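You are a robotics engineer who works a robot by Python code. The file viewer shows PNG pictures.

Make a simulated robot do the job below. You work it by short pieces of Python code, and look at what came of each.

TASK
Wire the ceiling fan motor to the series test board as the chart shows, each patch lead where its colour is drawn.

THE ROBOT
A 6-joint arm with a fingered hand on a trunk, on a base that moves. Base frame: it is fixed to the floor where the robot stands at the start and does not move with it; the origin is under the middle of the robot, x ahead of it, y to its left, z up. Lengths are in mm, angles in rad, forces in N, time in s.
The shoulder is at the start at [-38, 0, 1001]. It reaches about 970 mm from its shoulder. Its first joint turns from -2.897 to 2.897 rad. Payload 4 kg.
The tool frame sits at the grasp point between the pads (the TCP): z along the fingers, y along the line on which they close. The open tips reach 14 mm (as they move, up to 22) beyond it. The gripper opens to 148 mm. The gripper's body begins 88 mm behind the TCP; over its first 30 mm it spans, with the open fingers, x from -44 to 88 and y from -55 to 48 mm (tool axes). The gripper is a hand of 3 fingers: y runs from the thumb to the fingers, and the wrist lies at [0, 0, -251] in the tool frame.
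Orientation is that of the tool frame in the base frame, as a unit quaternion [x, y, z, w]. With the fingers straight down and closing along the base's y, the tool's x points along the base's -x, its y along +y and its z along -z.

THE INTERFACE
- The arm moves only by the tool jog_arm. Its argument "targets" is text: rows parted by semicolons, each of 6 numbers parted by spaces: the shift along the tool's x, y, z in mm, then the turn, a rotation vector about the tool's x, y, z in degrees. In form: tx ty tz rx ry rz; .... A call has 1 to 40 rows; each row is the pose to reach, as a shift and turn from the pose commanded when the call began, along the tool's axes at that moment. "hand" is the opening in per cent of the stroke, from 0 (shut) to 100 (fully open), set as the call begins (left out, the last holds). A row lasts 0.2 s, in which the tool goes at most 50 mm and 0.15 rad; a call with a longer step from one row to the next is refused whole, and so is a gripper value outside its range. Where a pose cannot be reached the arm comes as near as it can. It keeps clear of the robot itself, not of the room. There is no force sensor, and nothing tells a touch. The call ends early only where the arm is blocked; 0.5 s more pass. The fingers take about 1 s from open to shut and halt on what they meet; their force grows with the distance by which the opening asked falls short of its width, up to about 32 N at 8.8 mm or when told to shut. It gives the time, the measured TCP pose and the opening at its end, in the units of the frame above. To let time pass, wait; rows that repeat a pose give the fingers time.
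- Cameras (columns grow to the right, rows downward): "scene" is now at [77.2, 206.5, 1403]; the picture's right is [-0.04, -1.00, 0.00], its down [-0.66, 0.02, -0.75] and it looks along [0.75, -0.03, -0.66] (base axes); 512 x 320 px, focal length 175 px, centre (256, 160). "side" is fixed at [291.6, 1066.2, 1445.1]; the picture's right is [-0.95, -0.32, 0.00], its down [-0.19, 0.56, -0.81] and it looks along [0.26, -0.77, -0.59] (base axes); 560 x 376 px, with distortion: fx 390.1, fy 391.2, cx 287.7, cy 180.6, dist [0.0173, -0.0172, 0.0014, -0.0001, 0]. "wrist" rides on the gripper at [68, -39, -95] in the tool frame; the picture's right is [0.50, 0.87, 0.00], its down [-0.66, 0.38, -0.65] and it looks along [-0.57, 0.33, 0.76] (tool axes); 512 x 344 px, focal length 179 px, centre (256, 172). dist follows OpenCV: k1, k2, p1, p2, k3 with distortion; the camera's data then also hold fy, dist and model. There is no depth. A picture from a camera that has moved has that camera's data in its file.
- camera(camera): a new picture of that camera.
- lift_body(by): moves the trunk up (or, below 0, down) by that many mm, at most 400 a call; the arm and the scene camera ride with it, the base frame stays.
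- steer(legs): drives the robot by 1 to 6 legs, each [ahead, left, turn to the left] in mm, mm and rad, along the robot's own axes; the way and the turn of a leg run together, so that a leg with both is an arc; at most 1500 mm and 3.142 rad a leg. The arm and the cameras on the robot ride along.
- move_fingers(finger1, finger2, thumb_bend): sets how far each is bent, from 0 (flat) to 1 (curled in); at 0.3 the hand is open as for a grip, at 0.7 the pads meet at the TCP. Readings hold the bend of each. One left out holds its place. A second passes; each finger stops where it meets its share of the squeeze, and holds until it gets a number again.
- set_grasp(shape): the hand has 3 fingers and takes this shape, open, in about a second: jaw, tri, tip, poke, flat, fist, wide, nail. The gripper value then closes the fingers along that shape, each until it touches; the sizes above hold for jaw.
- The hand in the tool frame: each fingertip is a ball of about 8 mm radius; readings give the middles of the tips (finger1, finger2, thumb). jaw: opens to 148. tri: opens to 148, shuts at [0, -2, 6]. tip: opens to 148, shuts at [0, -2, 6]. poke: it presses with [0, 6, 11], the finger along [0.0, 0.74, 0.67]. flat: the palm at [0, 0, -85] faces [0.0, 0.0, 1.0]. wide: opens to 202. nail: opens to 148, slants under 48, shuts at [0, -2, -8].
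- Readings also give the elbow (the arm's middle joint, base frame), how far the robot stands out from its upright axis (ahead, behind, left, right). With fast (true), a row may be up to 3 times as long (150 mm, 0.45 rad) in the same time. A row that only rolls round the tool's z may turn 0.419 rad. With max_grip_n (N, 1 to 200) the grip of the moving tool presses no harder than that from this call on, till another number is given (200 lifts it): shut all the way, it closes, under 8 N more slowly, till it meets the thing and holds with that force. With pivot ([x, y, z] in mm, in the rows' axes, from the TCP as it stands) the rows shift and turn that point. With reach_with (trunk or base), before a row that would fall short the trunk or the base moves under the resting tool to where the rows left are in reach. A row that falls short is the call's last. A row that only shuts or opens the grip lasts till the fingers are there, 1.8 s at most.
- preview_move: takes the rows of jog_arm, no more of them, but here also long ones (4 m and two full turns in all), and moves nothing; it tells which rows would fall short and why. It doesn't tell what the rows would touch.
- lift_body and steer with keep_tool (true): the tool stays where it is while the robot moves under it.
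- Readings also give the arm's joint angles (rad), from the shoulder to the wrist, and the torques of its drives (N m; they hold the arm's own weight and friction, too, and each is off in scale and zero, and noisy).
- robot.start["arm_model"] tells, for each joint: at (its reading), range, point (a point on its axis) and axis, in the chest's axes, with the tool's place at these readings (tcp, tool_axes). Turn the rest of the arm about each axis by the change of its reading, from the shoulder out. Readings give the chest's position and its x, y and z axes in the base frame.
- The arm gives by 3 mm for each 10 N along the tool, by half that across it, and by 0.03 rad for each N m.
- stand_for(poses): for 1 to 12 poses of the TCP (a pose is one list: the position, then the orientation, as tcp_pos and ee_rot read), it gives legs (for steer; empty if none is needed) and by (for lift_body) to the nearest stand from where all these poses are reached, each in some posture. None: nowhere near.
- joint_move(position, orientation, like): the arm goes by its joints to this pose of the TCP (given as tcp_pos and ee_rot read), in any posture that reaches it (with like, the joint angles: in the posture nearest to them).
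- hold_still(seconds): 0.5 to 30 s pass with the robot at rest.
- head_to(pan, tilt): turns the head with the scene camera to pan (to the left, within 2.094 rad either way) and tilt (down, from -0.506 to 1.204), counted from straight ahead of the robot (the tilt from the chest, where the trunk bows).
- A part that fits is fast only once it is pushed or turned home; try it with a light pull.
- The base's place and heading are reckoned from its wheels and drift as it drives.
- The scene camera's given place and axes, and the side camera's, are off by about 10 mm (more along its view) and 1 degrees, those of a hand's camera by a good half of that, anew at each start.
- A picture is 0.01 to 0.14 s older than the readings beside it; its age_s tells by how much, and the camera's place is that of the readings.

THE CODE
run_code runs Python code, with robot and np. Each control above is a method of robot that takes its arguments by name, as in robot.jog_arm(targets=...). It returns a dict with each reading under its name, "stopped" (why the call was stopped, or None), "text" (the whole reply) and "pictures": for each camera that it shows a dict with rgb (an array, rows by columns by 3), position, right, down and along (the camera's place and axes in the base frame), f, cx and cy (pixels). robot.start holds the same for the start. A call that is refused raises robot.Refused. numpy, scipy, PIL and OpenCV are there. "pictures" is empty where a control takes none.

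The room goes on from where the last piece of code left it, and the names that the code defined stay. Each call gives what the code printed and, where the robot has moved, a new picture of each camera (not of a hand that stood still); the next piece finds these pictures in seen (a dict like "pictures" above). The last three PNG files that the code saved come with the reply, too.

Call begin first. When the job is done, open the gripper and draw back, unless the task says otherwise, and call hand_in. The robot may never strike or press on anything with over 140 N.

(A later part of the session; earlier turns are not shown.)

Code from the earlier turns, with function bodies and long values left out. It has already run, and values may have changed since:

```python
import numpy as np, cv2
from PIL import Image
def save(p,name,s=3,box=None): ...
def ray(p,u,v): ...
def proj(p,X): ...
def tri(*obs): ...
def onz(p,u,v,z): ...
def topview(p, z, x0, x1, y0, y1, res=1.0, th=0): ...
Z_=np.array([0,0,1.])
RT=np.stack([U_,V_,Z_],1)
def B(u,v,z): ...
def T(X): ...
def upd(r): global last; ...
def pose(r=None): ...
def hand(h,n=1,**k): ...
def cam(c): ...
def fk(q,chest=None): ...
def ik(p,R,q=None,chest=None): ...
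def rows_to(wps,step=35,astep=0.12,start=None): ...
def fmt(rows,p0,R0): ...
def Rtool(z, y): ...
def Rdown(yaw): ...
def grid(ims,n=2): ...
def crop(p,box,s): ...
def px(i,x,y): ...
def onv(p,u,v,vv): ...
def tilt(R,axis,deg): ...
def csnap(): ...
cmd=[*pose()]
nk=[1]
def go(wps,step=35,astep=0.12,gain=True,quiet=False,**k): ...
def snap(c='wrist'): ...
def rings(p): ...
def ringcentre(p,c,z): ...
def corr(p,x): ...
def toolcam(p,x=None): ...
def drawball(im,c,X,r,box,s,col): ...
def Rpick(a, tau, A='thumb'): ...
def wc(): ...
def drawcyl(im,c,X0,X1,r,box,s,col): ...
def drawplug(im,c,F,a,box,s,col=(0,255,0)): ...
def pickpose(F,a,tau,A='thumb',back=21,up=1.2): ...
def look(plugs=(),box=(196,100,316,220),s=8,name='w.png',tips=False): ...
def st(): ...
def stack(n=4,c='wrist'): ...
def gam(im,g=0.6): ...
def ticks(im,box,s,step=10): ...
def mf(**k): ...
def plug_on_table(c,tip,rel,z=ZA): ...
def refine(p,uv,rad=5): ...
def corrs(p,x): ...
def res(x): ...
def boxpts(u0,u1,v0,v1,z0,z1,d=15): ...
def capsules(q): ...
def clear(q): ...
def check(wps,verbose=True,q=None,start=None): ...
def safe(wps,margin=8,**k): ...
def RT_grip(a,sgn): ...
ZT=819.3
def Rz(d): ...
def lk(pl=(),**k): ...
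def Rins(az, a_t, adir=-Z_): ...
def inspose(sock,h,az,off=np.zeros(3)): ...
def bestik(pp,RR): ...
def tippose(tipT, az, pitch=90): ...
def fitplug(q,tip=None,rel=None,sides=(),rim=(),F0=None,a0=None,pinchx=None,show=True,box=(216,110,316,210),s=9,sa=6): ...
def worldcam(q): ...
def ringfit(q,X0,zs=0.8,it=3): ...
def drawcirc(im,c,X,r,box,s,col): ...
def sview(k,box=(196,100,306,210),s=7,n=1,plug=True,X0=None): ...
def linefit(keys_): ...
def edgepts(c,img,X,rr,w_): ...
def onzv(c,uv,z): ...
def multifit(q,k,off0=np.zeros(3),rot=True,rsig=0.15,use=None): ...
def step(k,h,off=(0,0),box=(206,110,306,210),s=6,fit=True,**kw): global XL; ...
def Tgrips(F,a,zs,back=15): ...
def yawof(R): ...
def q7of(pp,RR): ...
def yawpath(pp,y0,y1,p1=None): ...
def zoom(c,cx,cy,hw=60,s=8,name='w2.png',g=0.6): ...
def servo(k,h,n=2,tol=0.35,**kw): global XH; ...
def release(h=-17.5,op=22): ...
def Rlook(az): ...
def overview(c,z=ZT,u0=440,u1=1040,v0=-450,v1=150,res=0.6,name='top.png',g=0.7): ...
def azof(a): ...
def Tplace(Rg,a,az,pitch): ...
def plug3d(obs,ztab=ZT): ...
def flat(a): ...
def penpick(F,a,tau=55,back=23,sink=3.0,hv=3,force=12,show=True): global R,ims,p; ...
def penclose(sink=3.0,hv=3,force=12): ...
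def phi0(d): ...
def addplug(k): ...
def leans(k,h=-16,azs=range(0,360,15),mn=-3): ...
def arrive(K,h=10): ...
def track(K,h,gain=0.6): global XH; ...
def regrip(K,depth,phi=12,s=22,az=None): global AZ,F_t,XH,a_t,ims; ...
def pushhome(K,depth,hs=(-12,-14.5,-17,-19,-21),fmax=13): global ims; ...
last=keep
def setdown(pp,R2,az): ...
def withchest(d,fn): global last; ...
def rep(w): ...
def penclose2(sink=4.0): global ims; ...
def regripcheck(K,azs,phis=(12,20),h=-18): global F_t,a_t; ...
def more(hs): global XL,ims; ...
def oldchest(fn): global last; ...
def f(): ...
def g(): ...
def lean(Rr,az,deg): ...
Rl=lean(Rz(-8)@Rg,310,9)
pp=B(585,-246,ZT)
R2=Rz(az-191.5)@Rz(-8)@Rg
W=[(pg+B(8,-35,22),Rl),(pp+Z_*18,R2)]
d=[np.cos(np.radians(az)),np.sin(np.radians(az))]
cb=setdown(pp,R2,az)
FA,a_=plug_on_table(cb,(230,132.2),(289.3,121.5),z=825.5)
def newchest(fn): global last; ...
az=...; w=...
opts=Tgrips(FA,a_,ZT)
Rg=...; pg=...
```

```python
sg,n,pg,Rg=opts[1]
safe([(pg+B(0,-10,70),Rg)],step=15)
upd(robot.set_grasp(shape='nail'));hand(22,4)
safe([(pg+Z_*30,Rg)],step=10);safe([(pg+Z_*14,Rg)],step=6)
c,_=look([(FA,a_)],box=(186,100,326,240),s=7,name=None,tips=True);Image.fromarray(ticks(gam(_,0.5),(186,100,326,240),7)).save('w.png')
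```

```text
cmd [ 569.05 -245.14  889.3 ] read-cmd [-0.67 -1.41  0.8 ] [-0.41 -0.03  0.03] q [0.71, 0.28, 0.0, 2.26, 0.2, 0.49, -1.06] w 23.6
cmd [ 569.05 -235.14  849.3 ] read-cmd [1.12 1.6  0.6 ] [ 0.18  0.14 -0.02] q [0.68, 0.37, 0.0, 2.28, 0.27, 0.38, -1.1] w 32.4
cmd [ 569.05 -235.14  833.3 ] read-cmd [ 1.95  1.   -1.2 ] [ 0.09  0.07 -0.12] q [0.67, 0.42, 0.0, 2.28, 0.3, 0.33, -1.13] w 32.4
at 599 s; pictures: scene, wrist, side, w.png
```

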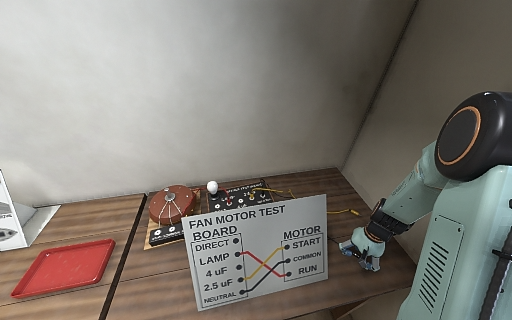

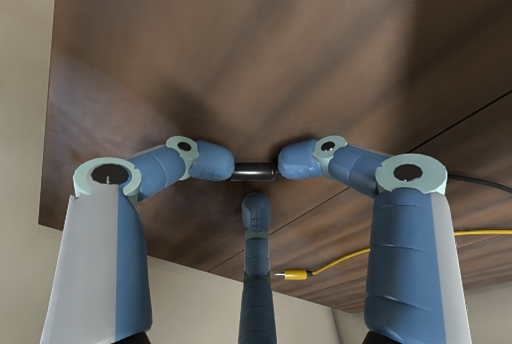

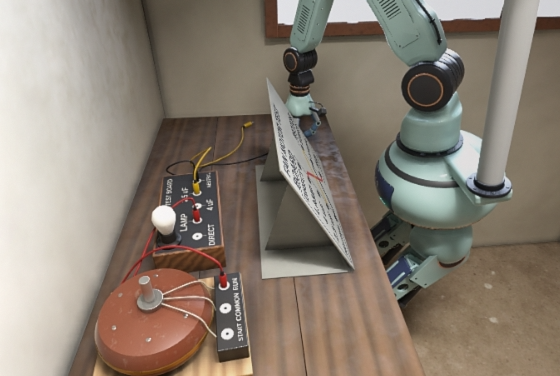

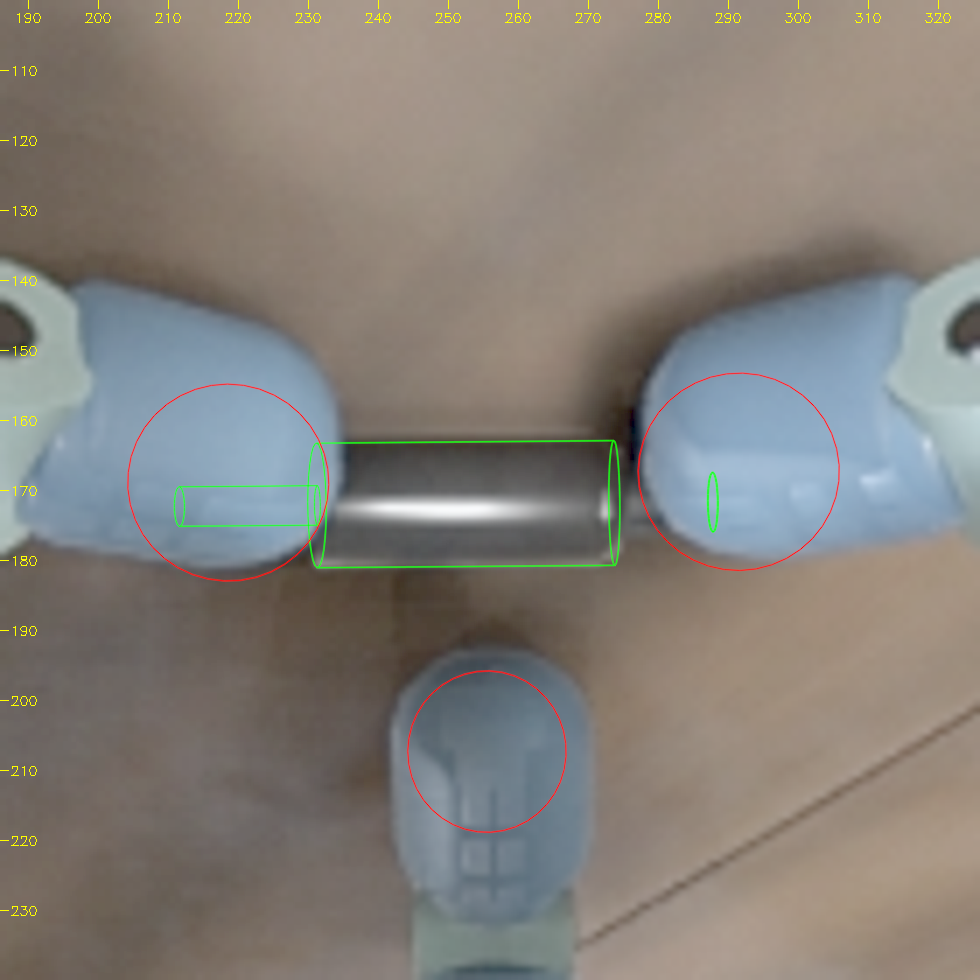

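```python
ims=[]
go((pg-Z_*1.0,Rg),step=4,gain=False,quiet=True);st()
hand(0,4,max_grip_n=5);st();lk(box=(196,120,316,240))
go([(pg+Z_*8,Rg)],step=4,gain=False,quiet=True);st();lk(box=(196,120,316,240))
safe([(B(595,-290,ZT+8),Rz(3)@Rg),(B(622,-335,ZT+8),Rz(6)@Rg)],step=10);st()
c=wc();overview(c,u0=480,u1=980,v0=-440,v1=60,res=0.5)
```

```text
32.4 [0.66, 0.66, 0.55] [[21.0, 11.6, -8.2], [-21.4, 12.1, -7.5], [0.1, -23.9, -8.7]] [2.18, -13.3, 0.29, -3.87, 0.09, 0.03, 0.0]
20.1 [0.71, 0.71, 0.58] [[14.0, 6.6, -9.2], [-15.2, 7.6, -8.3], [0.1, -16.8, -9.9]] [2.05, -13.56, 0.17, -4.32, -0.05, 0.08, 0.08]
18.5 [0.71, 0.72, 0.59] [[14.0, 6.6, -9.2], [-13.9, 6.7, -8.2], [-0.1, -16.8, -9.6]] [1.84, -13.71, 0.22, -5.47, -0.01, 0.08, 0.07]
cmd [ 622.  -335.   827.3] read-cmd [ 0.89 -0.3  -1.2 ] [-0.25 -0.06 -0.23] q [0.76, 0.59, 0.0, 1.92, 0.21, 0.52, -1.23] w 18.5
18.5 [0.72, 0.72, 0.59] [[14.0, 6.6, -9.2], [-13.9, 6.7, -8.2], [-0.1, -16.8, -9.6]] [2.3, -17.43, 0.04, -6.12, -0.05, 0.01, 0.08]
at 607 s; pictures: scene, wrist, side, top.png
```

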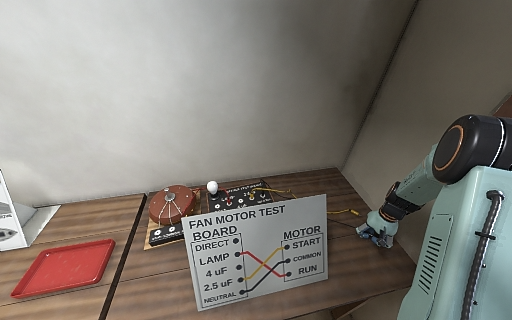

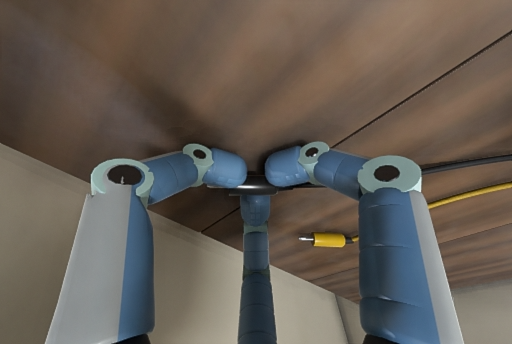

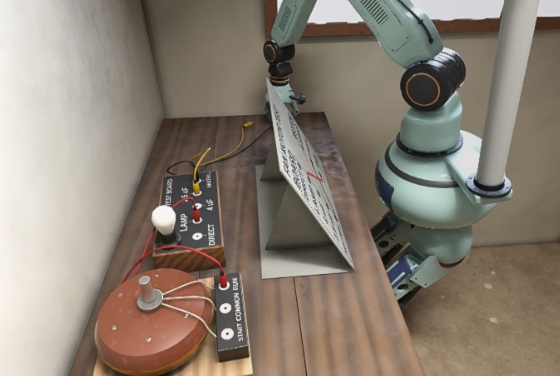

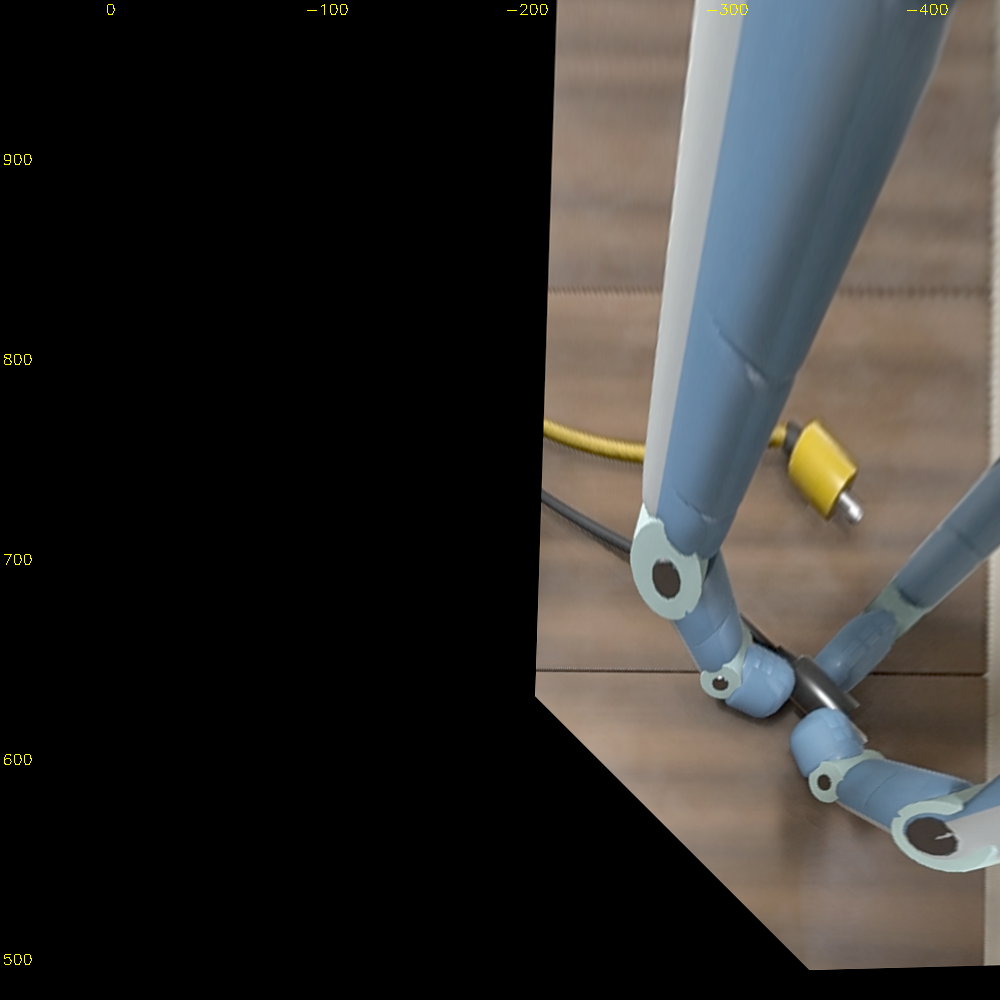

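```python
safe([(B(600,-305,ZT+4),Rz(-20)@Rg),(B(590,-275,ZT+3),Rz(-42)@Rg),(B(590,-245,ZT+3),Rz(-58)@Rg)],step=10,astep=0.08);st()
c=wc();overview(c,u0=480,u1=880,v0=-440,v1=-40,res=0.5)
Image.fromarray(gam(crop(seen['scene'] if False else snap('scene'),(290,170,430,290),7),0.6)).save('w.png')
```

```text
cmd [ 590.  -245.   822.3] read-cmd [-0.71 -0.65  0.  ] [0.23 0.04 0.25] q [0.66, 0.47, 0.0, 2.21, 0.29, 0.35, -0.11] w 18.5
18.5 [0.72, 0.72, 0.59] [[14.0, 6.6, -9.2], [-13.9, 6.7, -8.2], [-0.1, -16.8, -9.6]] [2.56, -14.84, 0.08, -5.5, 0.06, 0.15, 0.05]
at 610 s; pictures: scene, wrist, side, top.png, w.png
```

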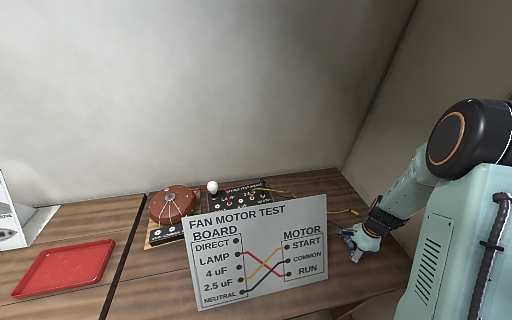

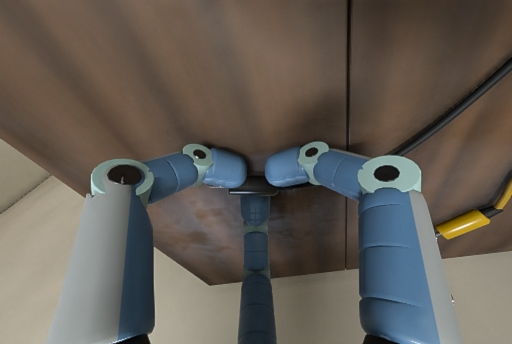

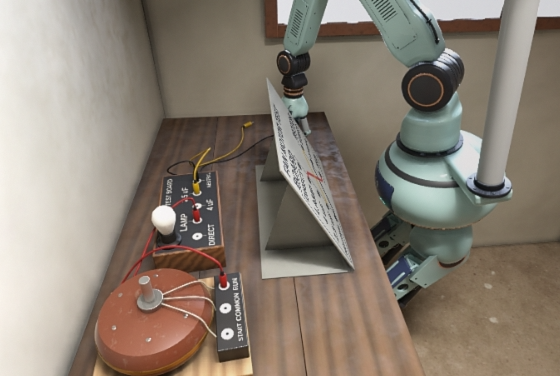

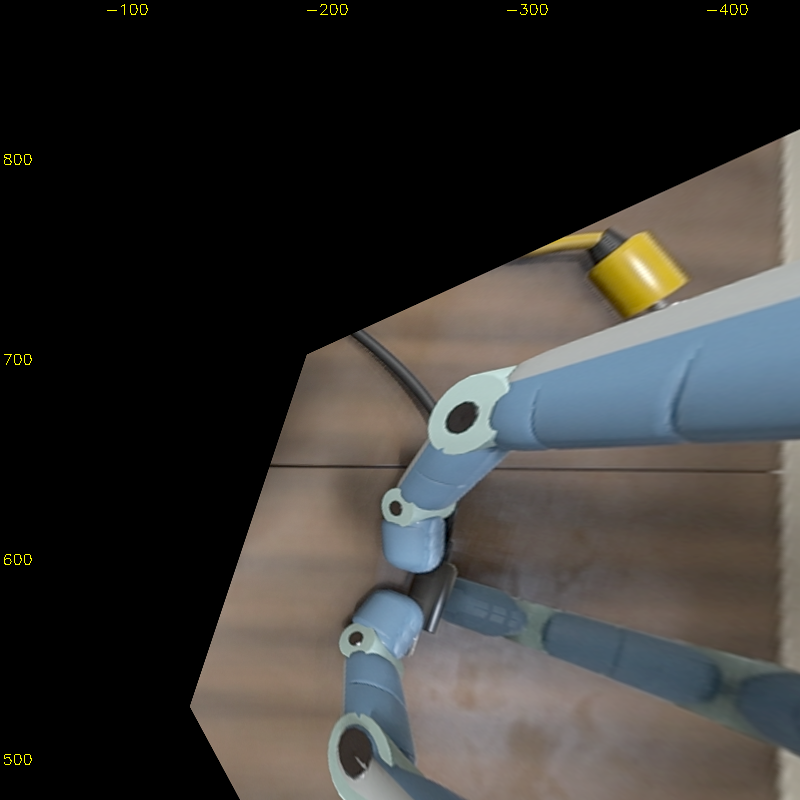

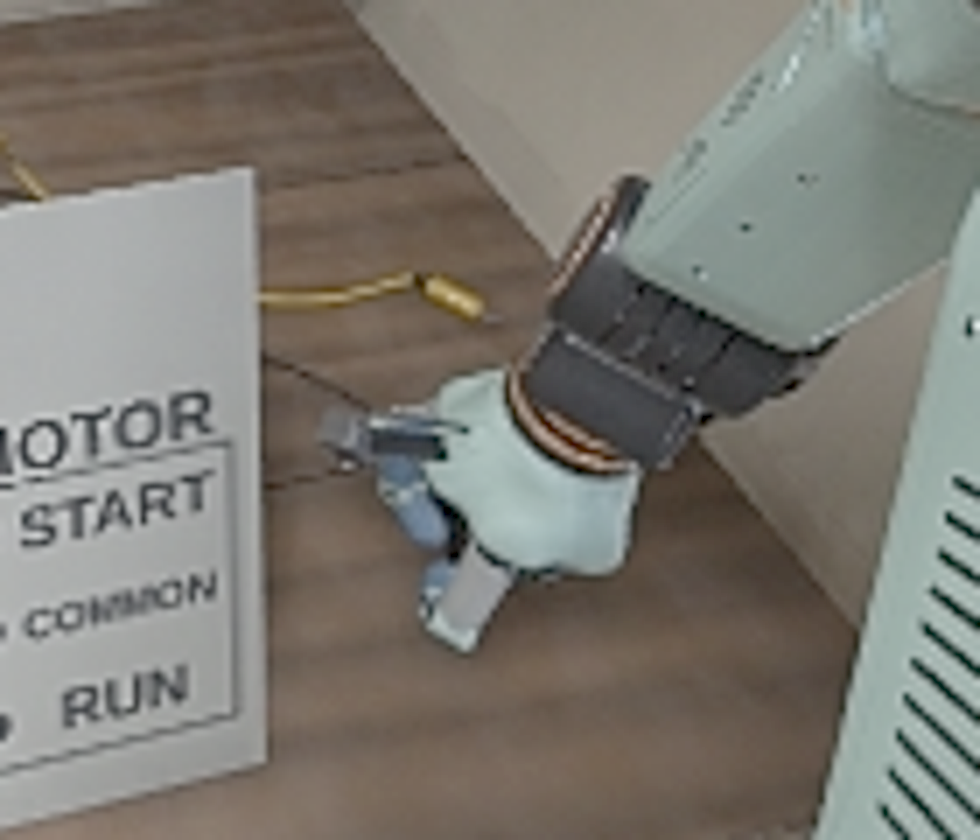

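```python
R2=Rz(-42)@Rg;pp=B(588,-252,ZT)
safe([(pp+Z_*2,R2)],step=6,astep=0.06)
cb=setdown(pp+B(0,0,0),R2,190)
overview(cb,u0=480,u1=880,v0=-440,v1=-40,res=0.5)
```

```text
cmd [ 588.  -252.   821.3] read-cmd [ 0.38  0.18 -0.4 ] [-0.11 -0.03  0.12] q [0.67, 0.48, 0.0, 2.2, 0.28, 0.35, -0.38] w 18.5
at 621 s; pictures: scene, wrist, side, w2.png, top.png
```

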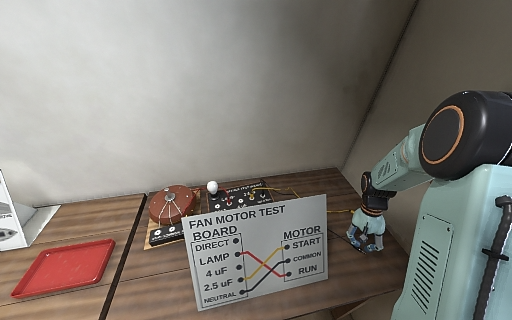

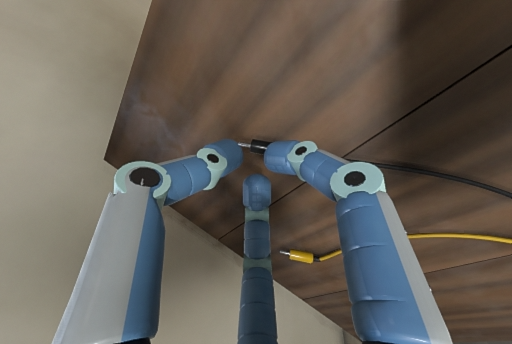

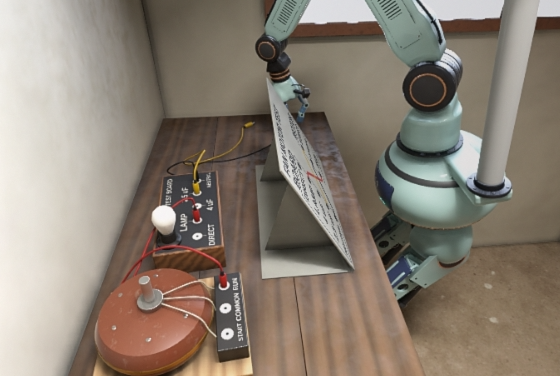

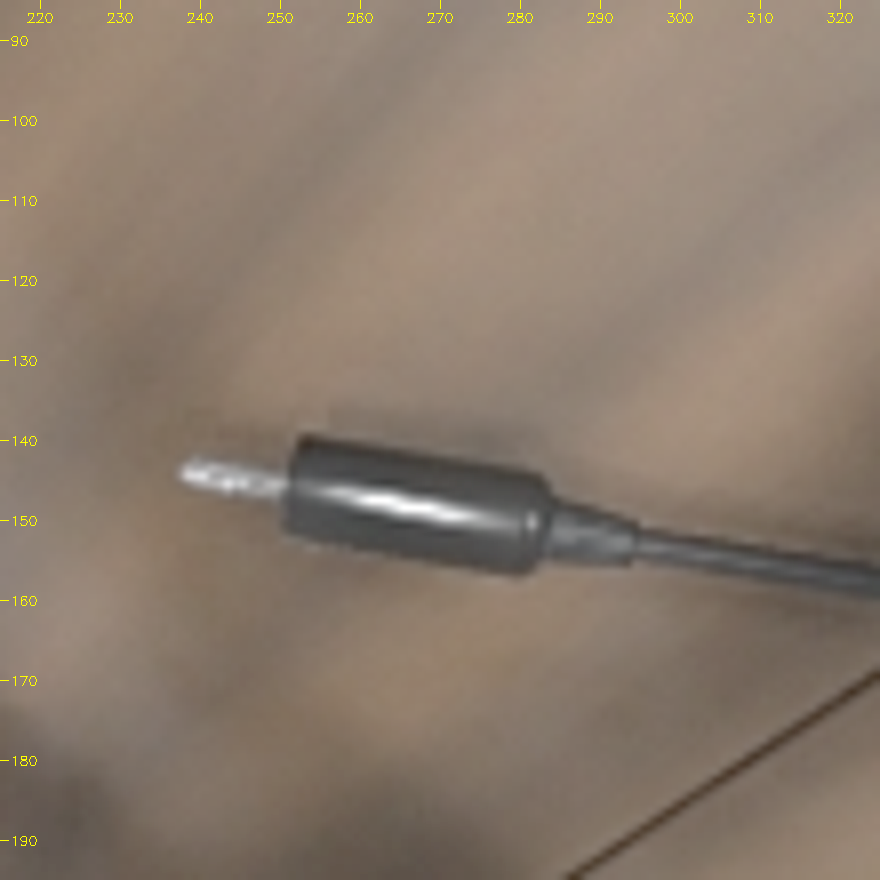

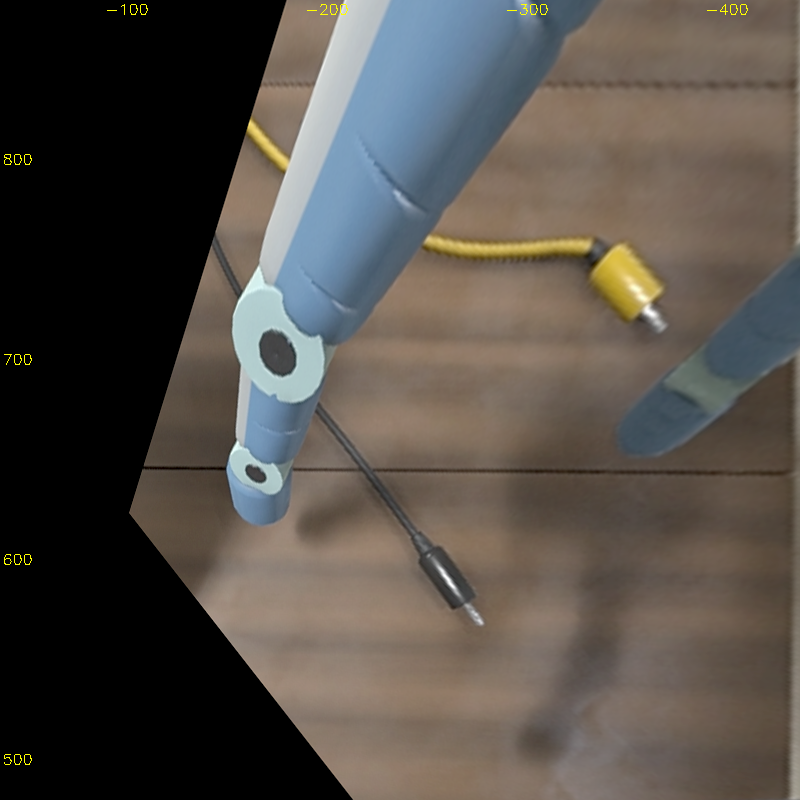

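```python
FA,a_=plug_on_table(cb,(237.2,143.6),(294.5,152.9),z=825.5);print(azof(a_))
def mincl(w):
    qs=bestik(*w)
    if not qs: return None
    cl=clear(qs[0]);return {k:v for k,v in cl.items() if v[0]<30}
def dirv(az): return RT@np.array([np.cos(np.radians(az)),np.sin(np.radians(az)),0])
for tau in (50,57,64):
    w=pickpose(FA,a_,tau,back=23,up=-1)
    print('here',tau,newchest(lambda:mincl(w)),'base right 120',newchest(lambda:withchest((0,-120,0),lambda:mincl(w))),'back 80',newchest(lambda:withchest((-80,-120,0),lambda:mincl(w))))
for pos,az in (((560,-300),214),((540,-320),214),((560,-340),219),((590,-355),224),((530,-355),218)):
    w=pickpose(B(*pos,825.5),dirv(az),57,back=23,up=-1)
    print(pos,az,mincl(w),newchest(lambda:mincl(w)),'right',newchest(lambda:withchest((0,-120,0),lambda:mincl(w))))
```

```text
len 54.5 F [ 579.02 -268.8   825.5 ] a [-0.8 -0.6  0. ]
216.5297734141035
here 50 {'chart': (-18, 'fore')} base right 120 {'chart': (-6, 'fore')} back 80 {'chart': (-20, 'fore')}
here 57 {'chart': (-19, 'fore')} base right 120 {'chart': (-9, 'fore')} back 80 {'chart': (-30, 'fore')}
here 64 {'chart': (-20, 'fore')} base right 120 {'chart': (-11, 'fore')} back 80 {'chart': (-40, 'fore')}
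(560, -300) 214 {'chart': (-19, 'fore')} {'chart': (-5, 'fore')} right {'chart': (12, 'fore')}
(540, -320) 214 {'chart': (-2, 'fore')} {'chart': (8, 'fore')} right {'chart': (24, 'fore')}
(560, -340) 219 {'chart': (0, 'fore')} {'chart': (11, 'fore')} right {'chart': (29, 'fore')}
(590, -355) 224 {'chart': (-2, 'fore')} {'chart': (12, 'fore')} right {}
(530, -355) 218 {'chart': (19, 'fore')} {'chart': (27, 'fore')} right {}
at 621 s; pictures: none, as the robot has not moved
```

```python
sg,n,pg,Rg=Tgrips(FA,a_,ZT)[1];print(q7of(pg,Rg))
safe([(pg+Z_*70,Rg)],step=15,quiet=True)
upd(robot.set_grasp(shape='nail'));hand(22,4)
safe([(pg+Z_*30,Rg)],step=10,quiet=True);safe([(pg+Z_*14,Rg)],step=6)
ims=[];lk([(FA,a_)],box=(196,120,316,240))
go((pg-Z_*1.0,Rg),step=4,gain=False,quiet=True);st()
hand(0,4,max_grip_n=5);st();lk(box=(196,120,316,240))
go([(pg+Z_*5,Rg)],step=4,gain=False,quiet=True);st();lk(box=(196,120,316,240))
R2=Rz(-2)@Rg;pp=B(556,-336,ZT)
safe([(B(585,-310,ZT+5),Rz(4)@Rg),(B(568,-338,ZT+5),Rz(4)@Rg),(pp+Z_*4,R2)],step=8);st();lk(box=(196,120,316,240))
Image.fromarray(grid(ims,2)).save('w.png')
```

```text
[(np.float64(-1.07), (72, 'chart'))]
cmd [ 588.39 -256.26  833.3 ] read-cmd [0.79 0.13 0.4 ] [ 0.04 -0.25  0.04] q [0.68, 0.46, 0.0, 2.19, 0.26, 0.39, -1.05] w 32.2
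32.5 [0.66, 0.66, 0.55] [[19.6, 12.5, -7.7], [-21.0, 12.3, -8.0], [0.1, -24.3, -7.3]] [2.64, -14.05, 0.16, -4.32, 0.03, -0.01, -0.01]
19.8 [0.72, 0.71, 0.58] [[14.1, 7.2, -10.5], [-15.3, 8.0, -8.9], [-0.4, -17.2, -9.9]] [2.31, -14.14, 0.41, -5.0, -0.01, 0.13, 0.01]
18.1 [0.72, 0.71, 0.59] [[14.5, 6.6, -8.5], [-15.3, 8.0, -8.9], [-0.5, -16.1, -8.8]] [2.17, -14.54, 0.3, -5.5, -0.03, 0.09, 0.05]
cmd [ 556.  -336.   823.3] read-cmd [ 1.39 -1.11  2.7 ] [ 0.04 -0.25  0.19] q [0.87, 0.55, 0.0, 2.08, 0.29, 0.43, -1.23] w 18.8
18.8 [0.72, 0.71, 0.58] [[13.6, 8.5, -9.1], [-15.3, 8.0, -8.9], [-0.4, -16.6, -9.0]] [2.44, -16.05, 0.21, -5.75, -0.14, 0.06, 0.09]
at 635 s; pictures: scene, wrist, side, w.png
```

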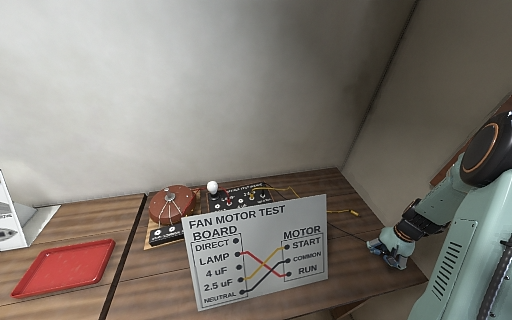

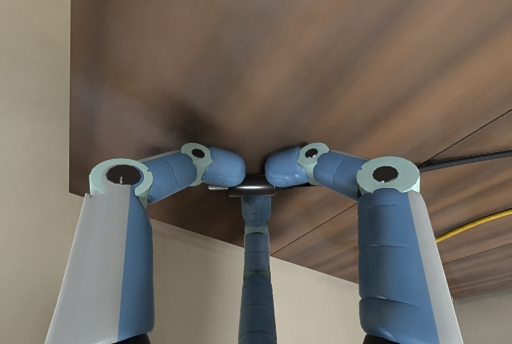

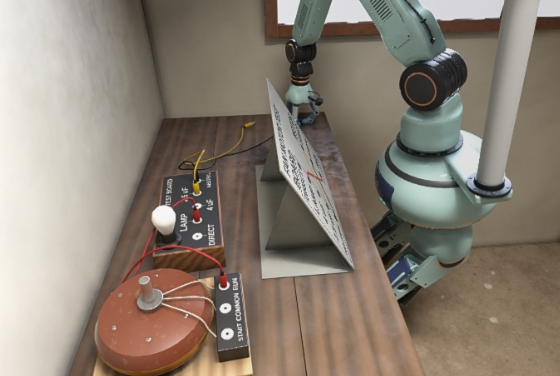

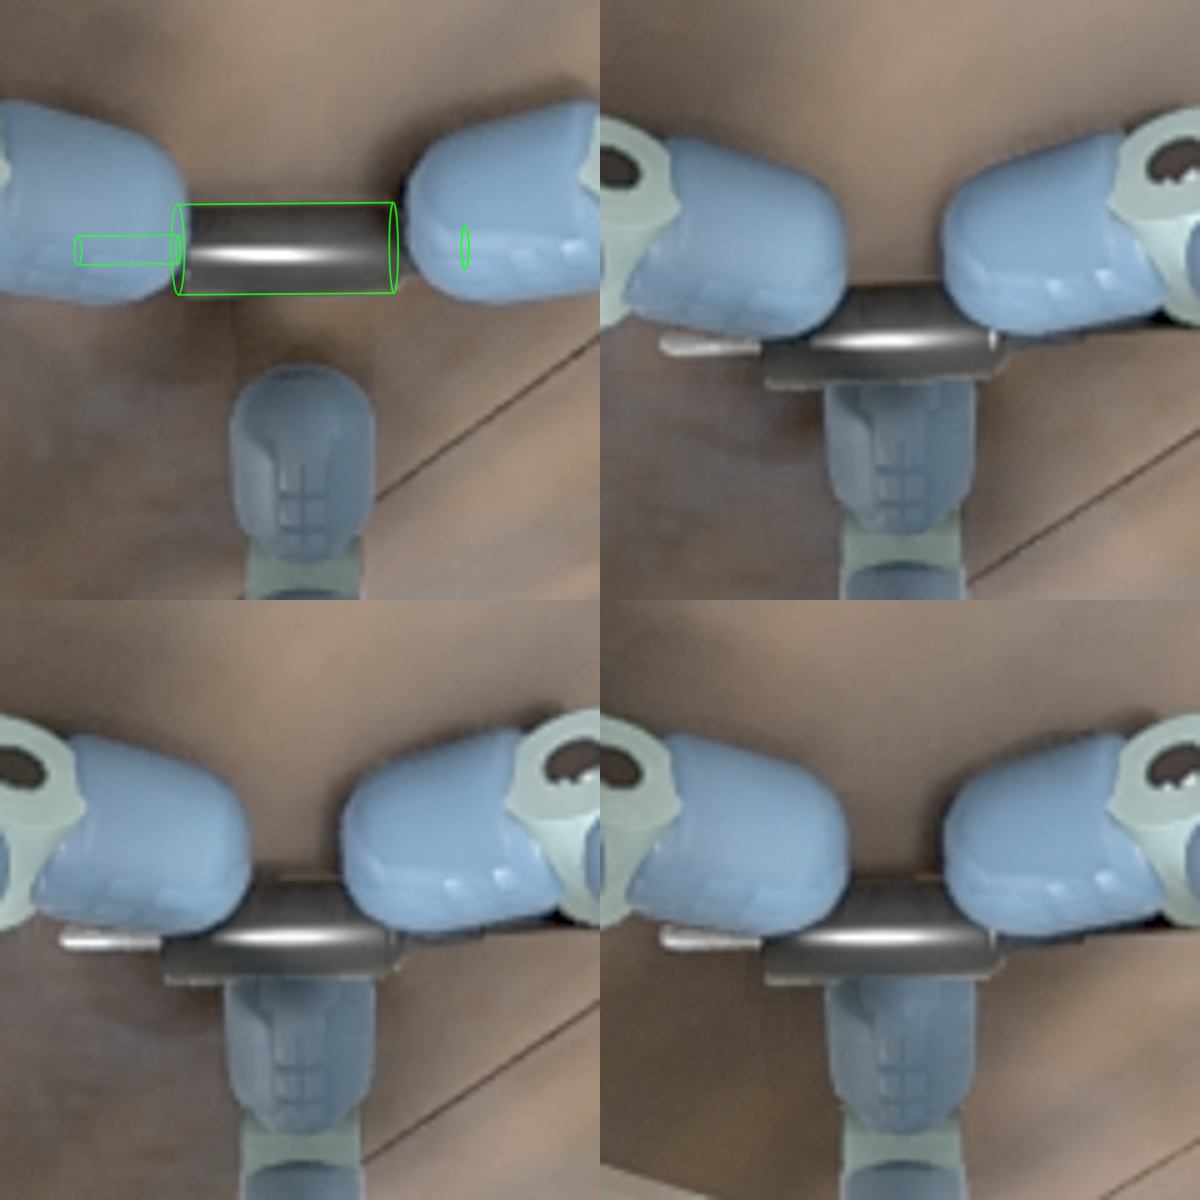

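```python
R2=Rz(-6)@Rg;pp=B(536,-336,ZT)
safe([(pp+Z_*3,R2)],step=6)
d=[np.cos(np.radians(212)),np.sin(np.radians(212))];check([(pp+Z_*50,R2),(pp+Z_*62,Rpick(d,15))])
cb=setdown(pp,R2,212)
overview(cb,u0=440,u1=840,v0=-440,v1=-40,res=0.5)
```

```text
cmd [ 536.  -336.   822.3] read-cmd [-0.46  0.27 -0.7 ] [0.1  0.06 0.02] q [0.91, 0.54, 0.0, 2.12, 0.31, 0.41, -1.21] w 18.3
ik err 0.0 lim 0.44 [0.77, 0.42, 0.0, 2.08, -0.26, 0.61, -1.12] {'rightwall': (16, 'wrist')}
at 647 s; pictures: scene, wrist, side, w2.png, top.png
```

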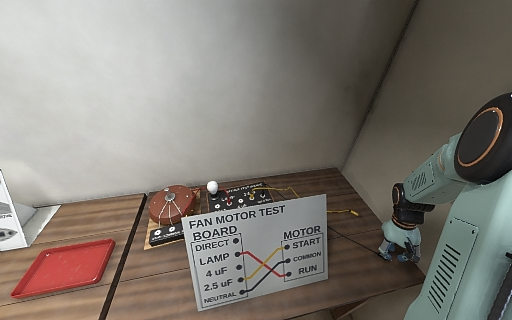

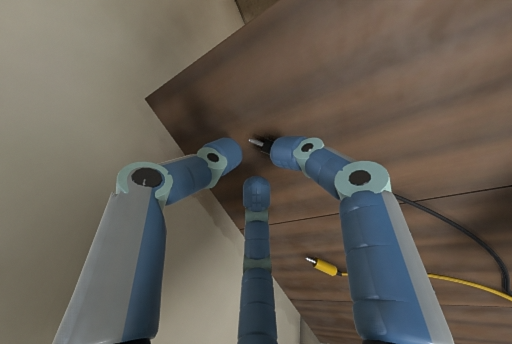

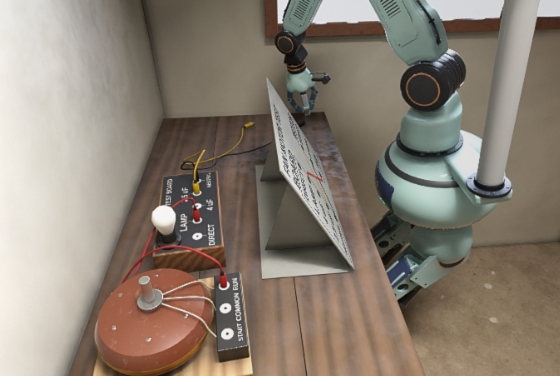

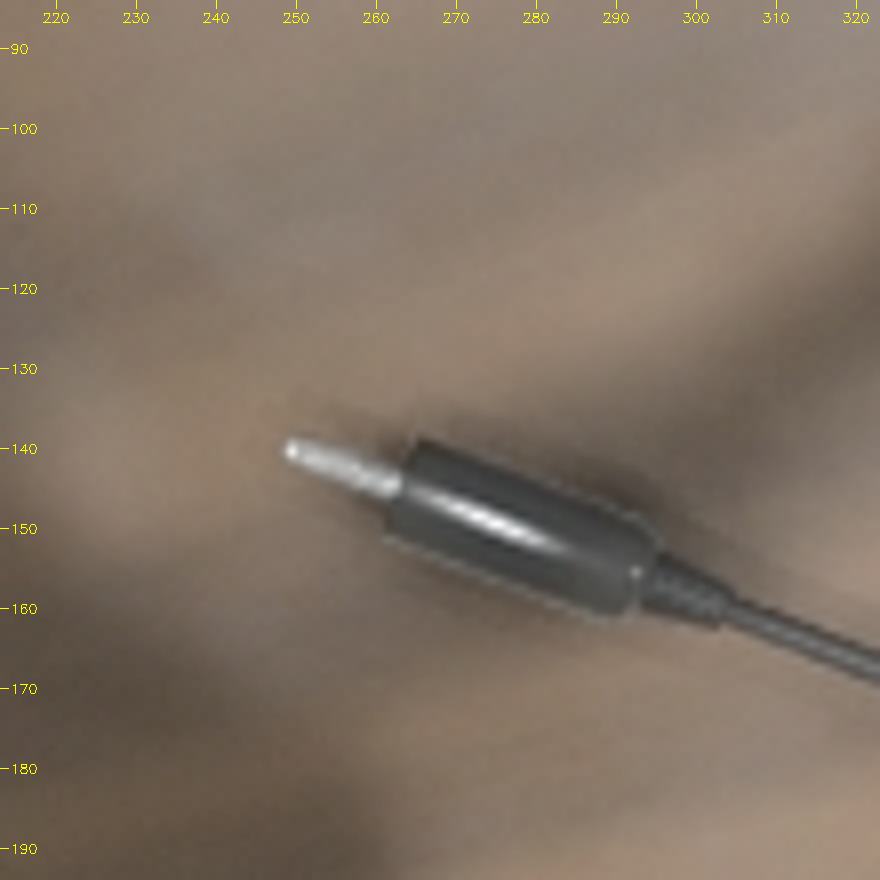

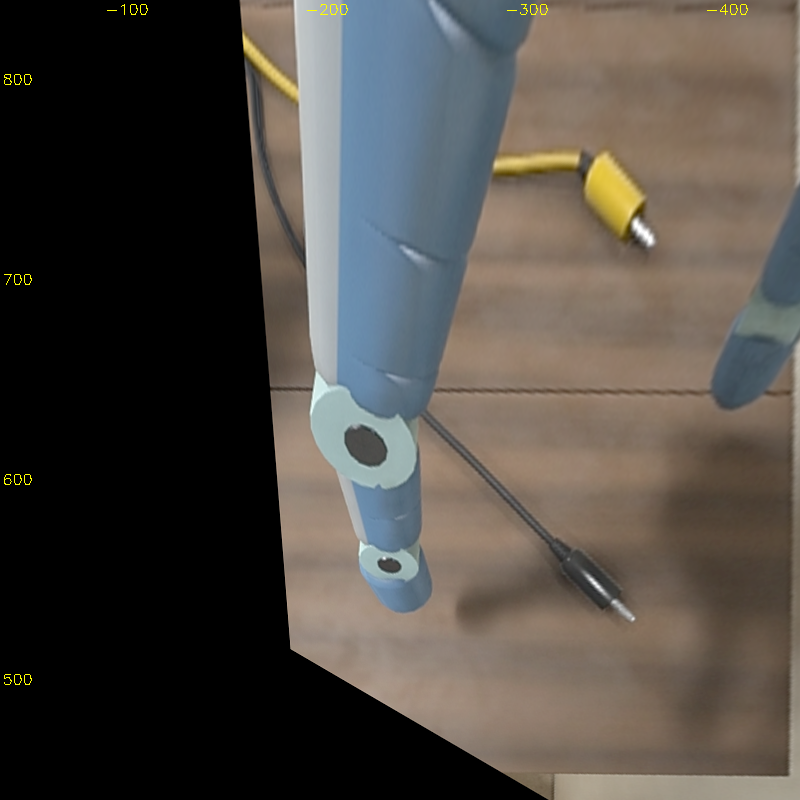

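```python
FA,a_=plug_on_table(cb,(248.3,139.7),(303.8,160.0),z=825.5);print(azof(a_))
for tau in (52,57):
  for dz in (0,-6):
    w=pickpose(FA,Rz(dz)@a_,tau,back=23,up=-1)
    print(tau,dz,mincl(w),newchest(lambda:mincl(w)),'right60',newchest(lambda:withchest((0,-60,0),lambda:mincl(w))),'right120',newchest(lambda:withchest((0,-120,0),lambda:mincl(w))))
w=pickpose(B(728,-355,825.5),dirv(215),57,back=23,up=-1)
print('yellow',mincl(w),newchest(lambda:mincl(w)),newchest(lambda:withchest((0,-100,0),lambda:mincl(w))));newchest(lambda:rep(w))
```

```text
len 54.5 F [ 538.53 -343.63  825.5 ] a [-0.69 -0.73  0.  ]
226.47506282580744
52 0 {'chart': (4, 'fore')} {'chart': (9, 'fore')} right60 {'chart': (15, 'fore')} right120 {'chart': (19, 'fore')}
52 -6 {'chart': (14, 'fore')} {'chart': (21, 'fore')} right60 {'chart': (28, 'fore')} right120 {}
57 0 {'chart': (-8, 'fore')} {'chart': (-2, 'fore')} right60 {'chart': (4, 'fore')} right120 {'chart': (9, 'fore')}
57 -6 {'chart': (3, 'fore')} {'chart': (11, 'fore')} right60 {'chart': (19, 'fore')} right120 {'chart': (25, 'fore')}
yellow {'chart': (-15, 'fore')} {'chart': (13, 'fore')} {}
    [0.32, 1.34, 0.0, 0.91, -0.73, 1.54, -0.64] {'chart': (13, 'fore'), 'backwall': (33, 'wrist')}
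at 647 s; pictures: none, as the robot has not moved
```

```python
r=upd(robot.lift_body(by=64));upd(robot.hold_still(seconds=0.5))
cmd[0],cmd[1]=pose();nk[0]=0
print(T(cmd[0]),last['chest position'],last['trunk travel left (down, up)'])
ah=Rz(-5)@a_;d=T(ah)[:2];pp=FA-a_*15;pp[2]=ZT
safe((pp+Z_*90+B(3,3,0),Rpick(d,18)),step=15);safe((pp+Z_*75,Rpick(d,18)),step=15);safe((pp+Z_*62,Rpick(d,18)),step=15)
hand(45,3);cb=wc();hand(16,3);zoom(cb,*proj(cb,pp+Z_*6),hw=55)
print(proj(cb,FA+a_*14),proj(cb,FA-a_*40))
check(pickpose(FA-a_*23+ah*23,ah,55,back=23,up=-1))
```

```text
[ 534.62 -336.31  946.  ] [250.0, 110.3, 1165.8] [-313.0, 4.0]
cmd [ 551.86 -329.75  909.3 ] read-cmd [ 2.67  2.37 -1.1 ] [ 0.46  0.05 -0.26] q [0.72, 0.54, 0.0, 2.14, -0.55, 0.51, -0.96] w 21.7
cmd [ 548.86 -332.75  894.3 ] read-cmd [-1.49 -1.28  0.3 ] [-0.08  0.09  0.14] q [0.73, 0.58, 0.0, 2.14, -0.6, 0.47, -0.91] w 21.7
cmd [ 548.86 -332.75  881.3 ] read-cmd [ 0.89 -0.38 -0.2 ] [-0.01  0.18  0.12] q [0.73, 0.61, 0.0, 2.14, -0.64, 0.45, -0.87] w 21.7
[243.74 122.97] [295.43 153.17]
ik err 0.0 lim 0.45 [0.41, 0.99, 0.0, 1.89, -1.03, 1.02, -0.21] {'chart': (12, 'fore')}
at 654 s; pictures: scene, wrist, side, w2.png
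```

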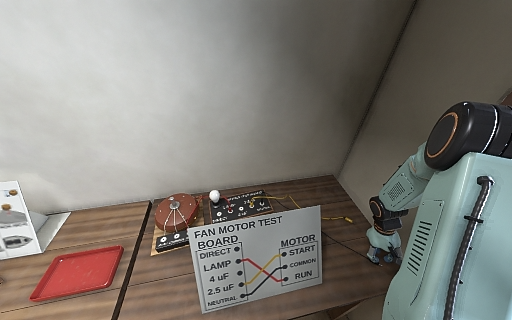

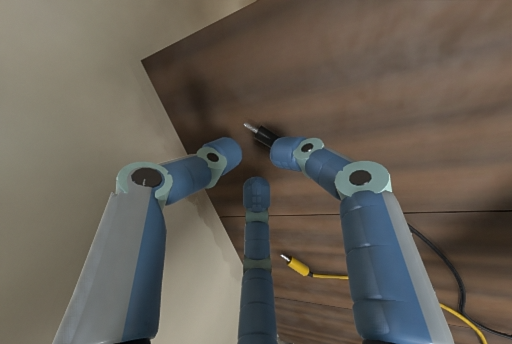

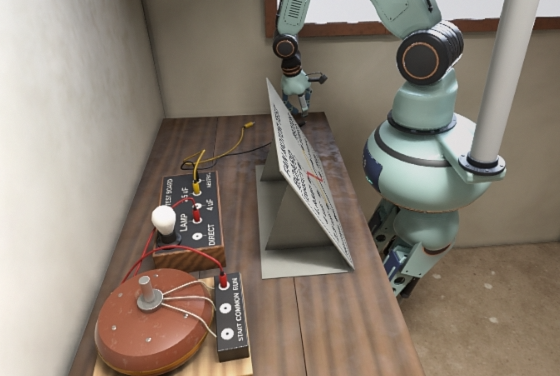

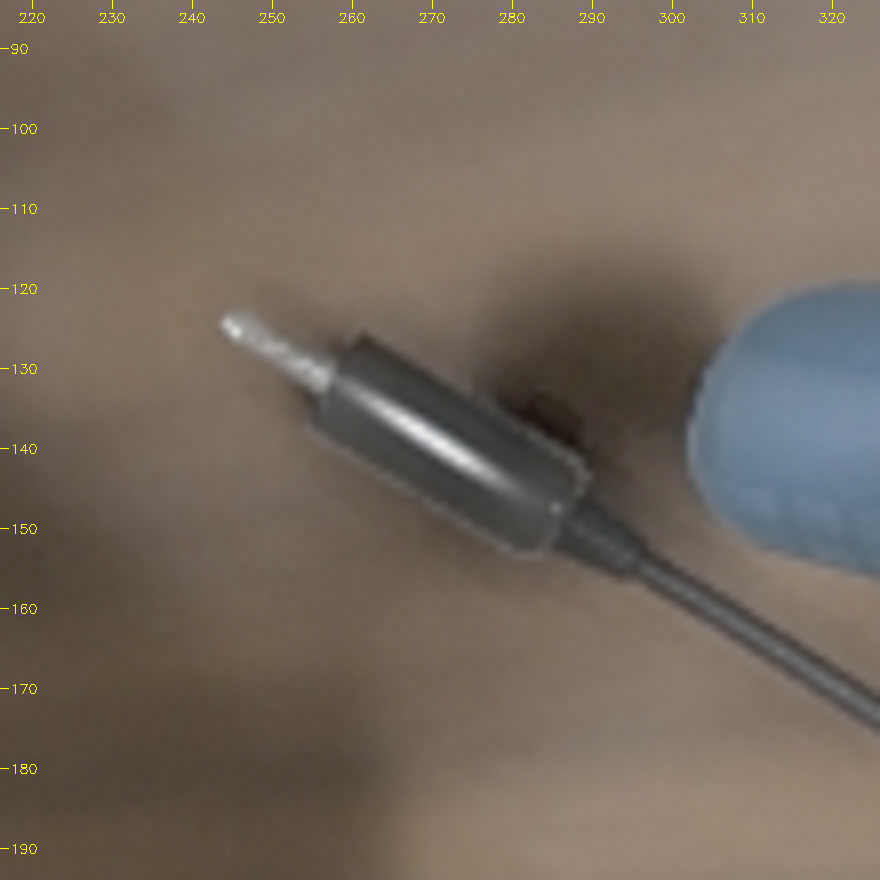

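```python
FA,a_=plug_on_table(cb,(243.8,123.6),(295.5,153.8),z=825.5);print(azof(a_))
ah=Rz(-5)@a_;F2=FA-a_*22.5+ah*23
s0=stack(3,'side');sc0=stack(2,'scene')
for dz,tau in ((60,32),(50,45),(35,55)):
    pw,Rw=pickpose(F2,ah,tau,back=23,up=-1);check((pw+Z_*dz,Rw));safe((pw+Z_*dz,Rw),step=15,astep=0.06)
s1=stack(3,'side');sc1=stack(2,'scene')
Image.fromarray(np.hstack([gam(crop(s1,(220,20,340,140),7),0.8),gam(crop(sc1,(270,160,390,280),7),0.7)])).save('w.png')
```

```text
len 54.1 F [ 539.11 -343.74  825.5 ] a [-0.69 -0.73  0.  ]
226.4787665202126
ik err 0.0 lim 0.44 [0.59, 0.65, 0.0, 2.1, -0.87, 0.67, -0.54] {}
cmd [ 551.46 -330.2   894.2 ] read-cmd [-0.83 -1.46  0.1 ] [-0.43 -0.32  0.33] q [0.59, 0.64, 0.0, 2.11, -0.88, 0.66, -0.53] w 22.3
ik err 0.0 lim 0.50 [0.48, 0.77, 0.0, 2.02, -0.97, 0.88, -0.35] {'chart': (35, 'wrist')}
cmd [ 553.18 -328.69  884.89] read-cmd [-0.33 -0.25 -0.99] [-0.38 -0.09  0.06] q [0.48, 0.77, 0.0, 2.03, -0.98, 0.88, -0.34] w 22.3
ik err 0.0 lim 0.58 [0.42, 0.9, 0.0, 1.94, -1.01, 1.04, -0.26] {'chart': (15, 'fore')}
cmd [ 554.55 -327.47  870.07] read-cmd [-0.66 -0.61 -0.07] [-0.17  0.14 -0.16] q [0.42, 0.9, 0.0, 1.94, -1.01, 1.04, -0.25] w 22.3
at 658 s; pictures: scene, wrist, side, w.png
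```

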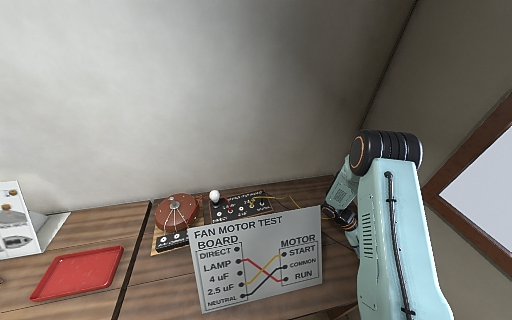

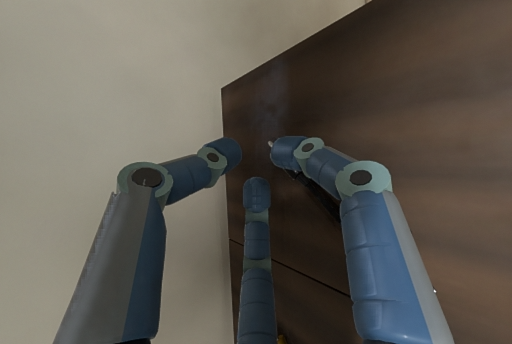

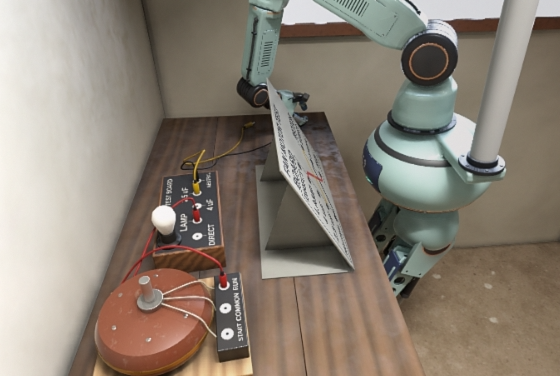

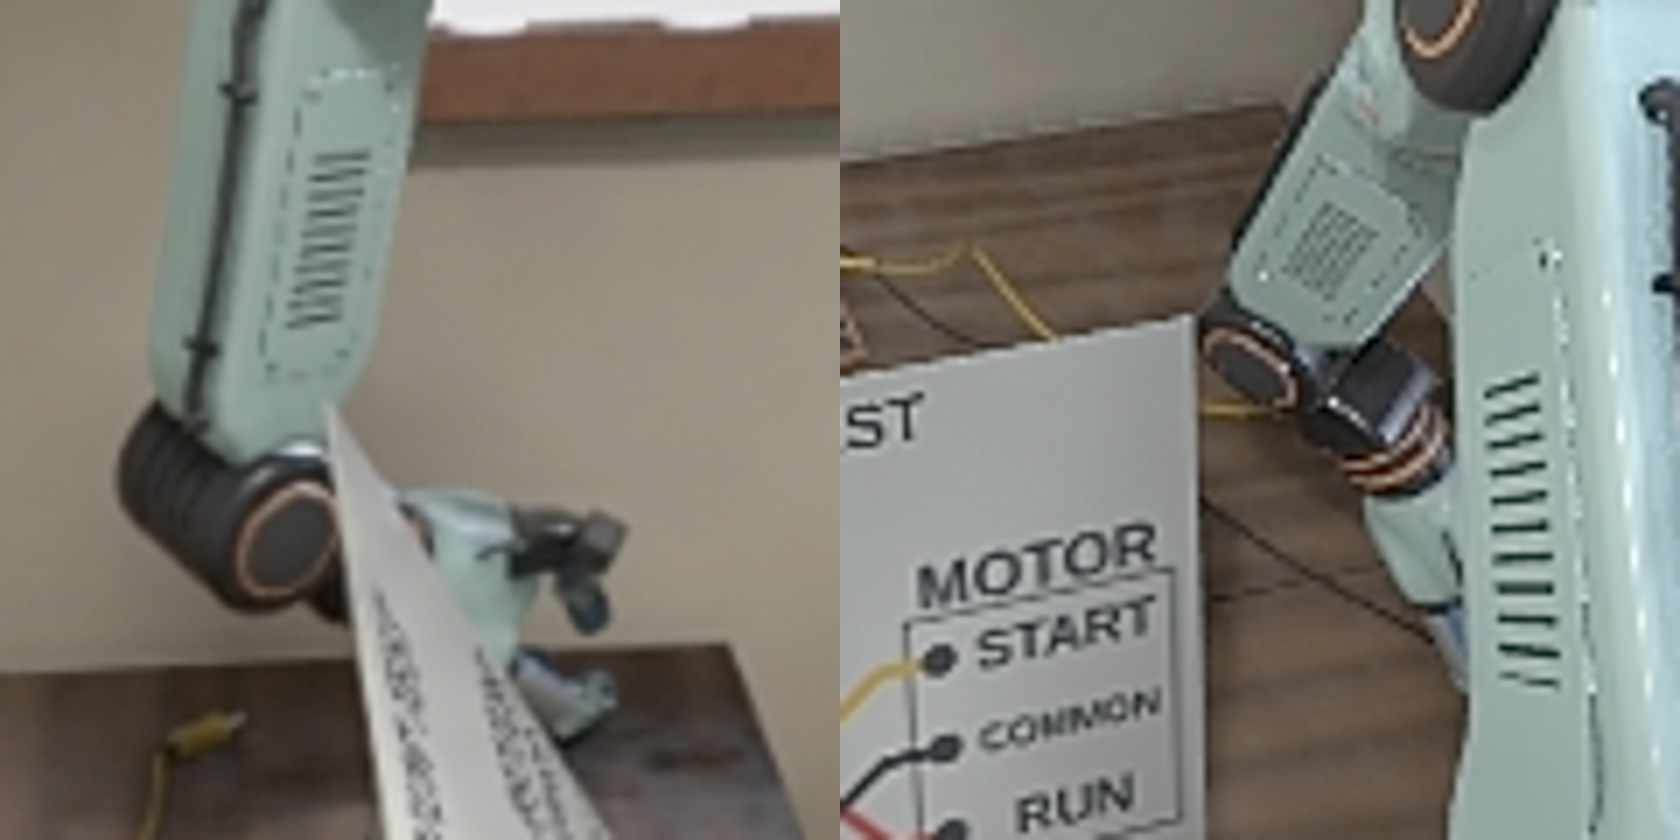

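```python
penpick(F2,ah,55)
c,_=look([(FA,a_)],box=(206,100,316,210),s=8,name=None)
Image.fromarray(gam(_,0.45)).save('w.png')
print(T(pose()[0]-cmd[0]))
```

```text
22.3 [0.64, 0.64, 0.64] [[16.5, 9.4, 6.3], [-17.0, 9.0, 5.1], [0.5, -19.3, 6.0]] [1.49, -17.78, 0.28, -2.89, -0.02, 0.42, -0.01]
[-0.51 -1.01  1.93]
at 660 s; pictures: scene, wrist, side, w.png
```

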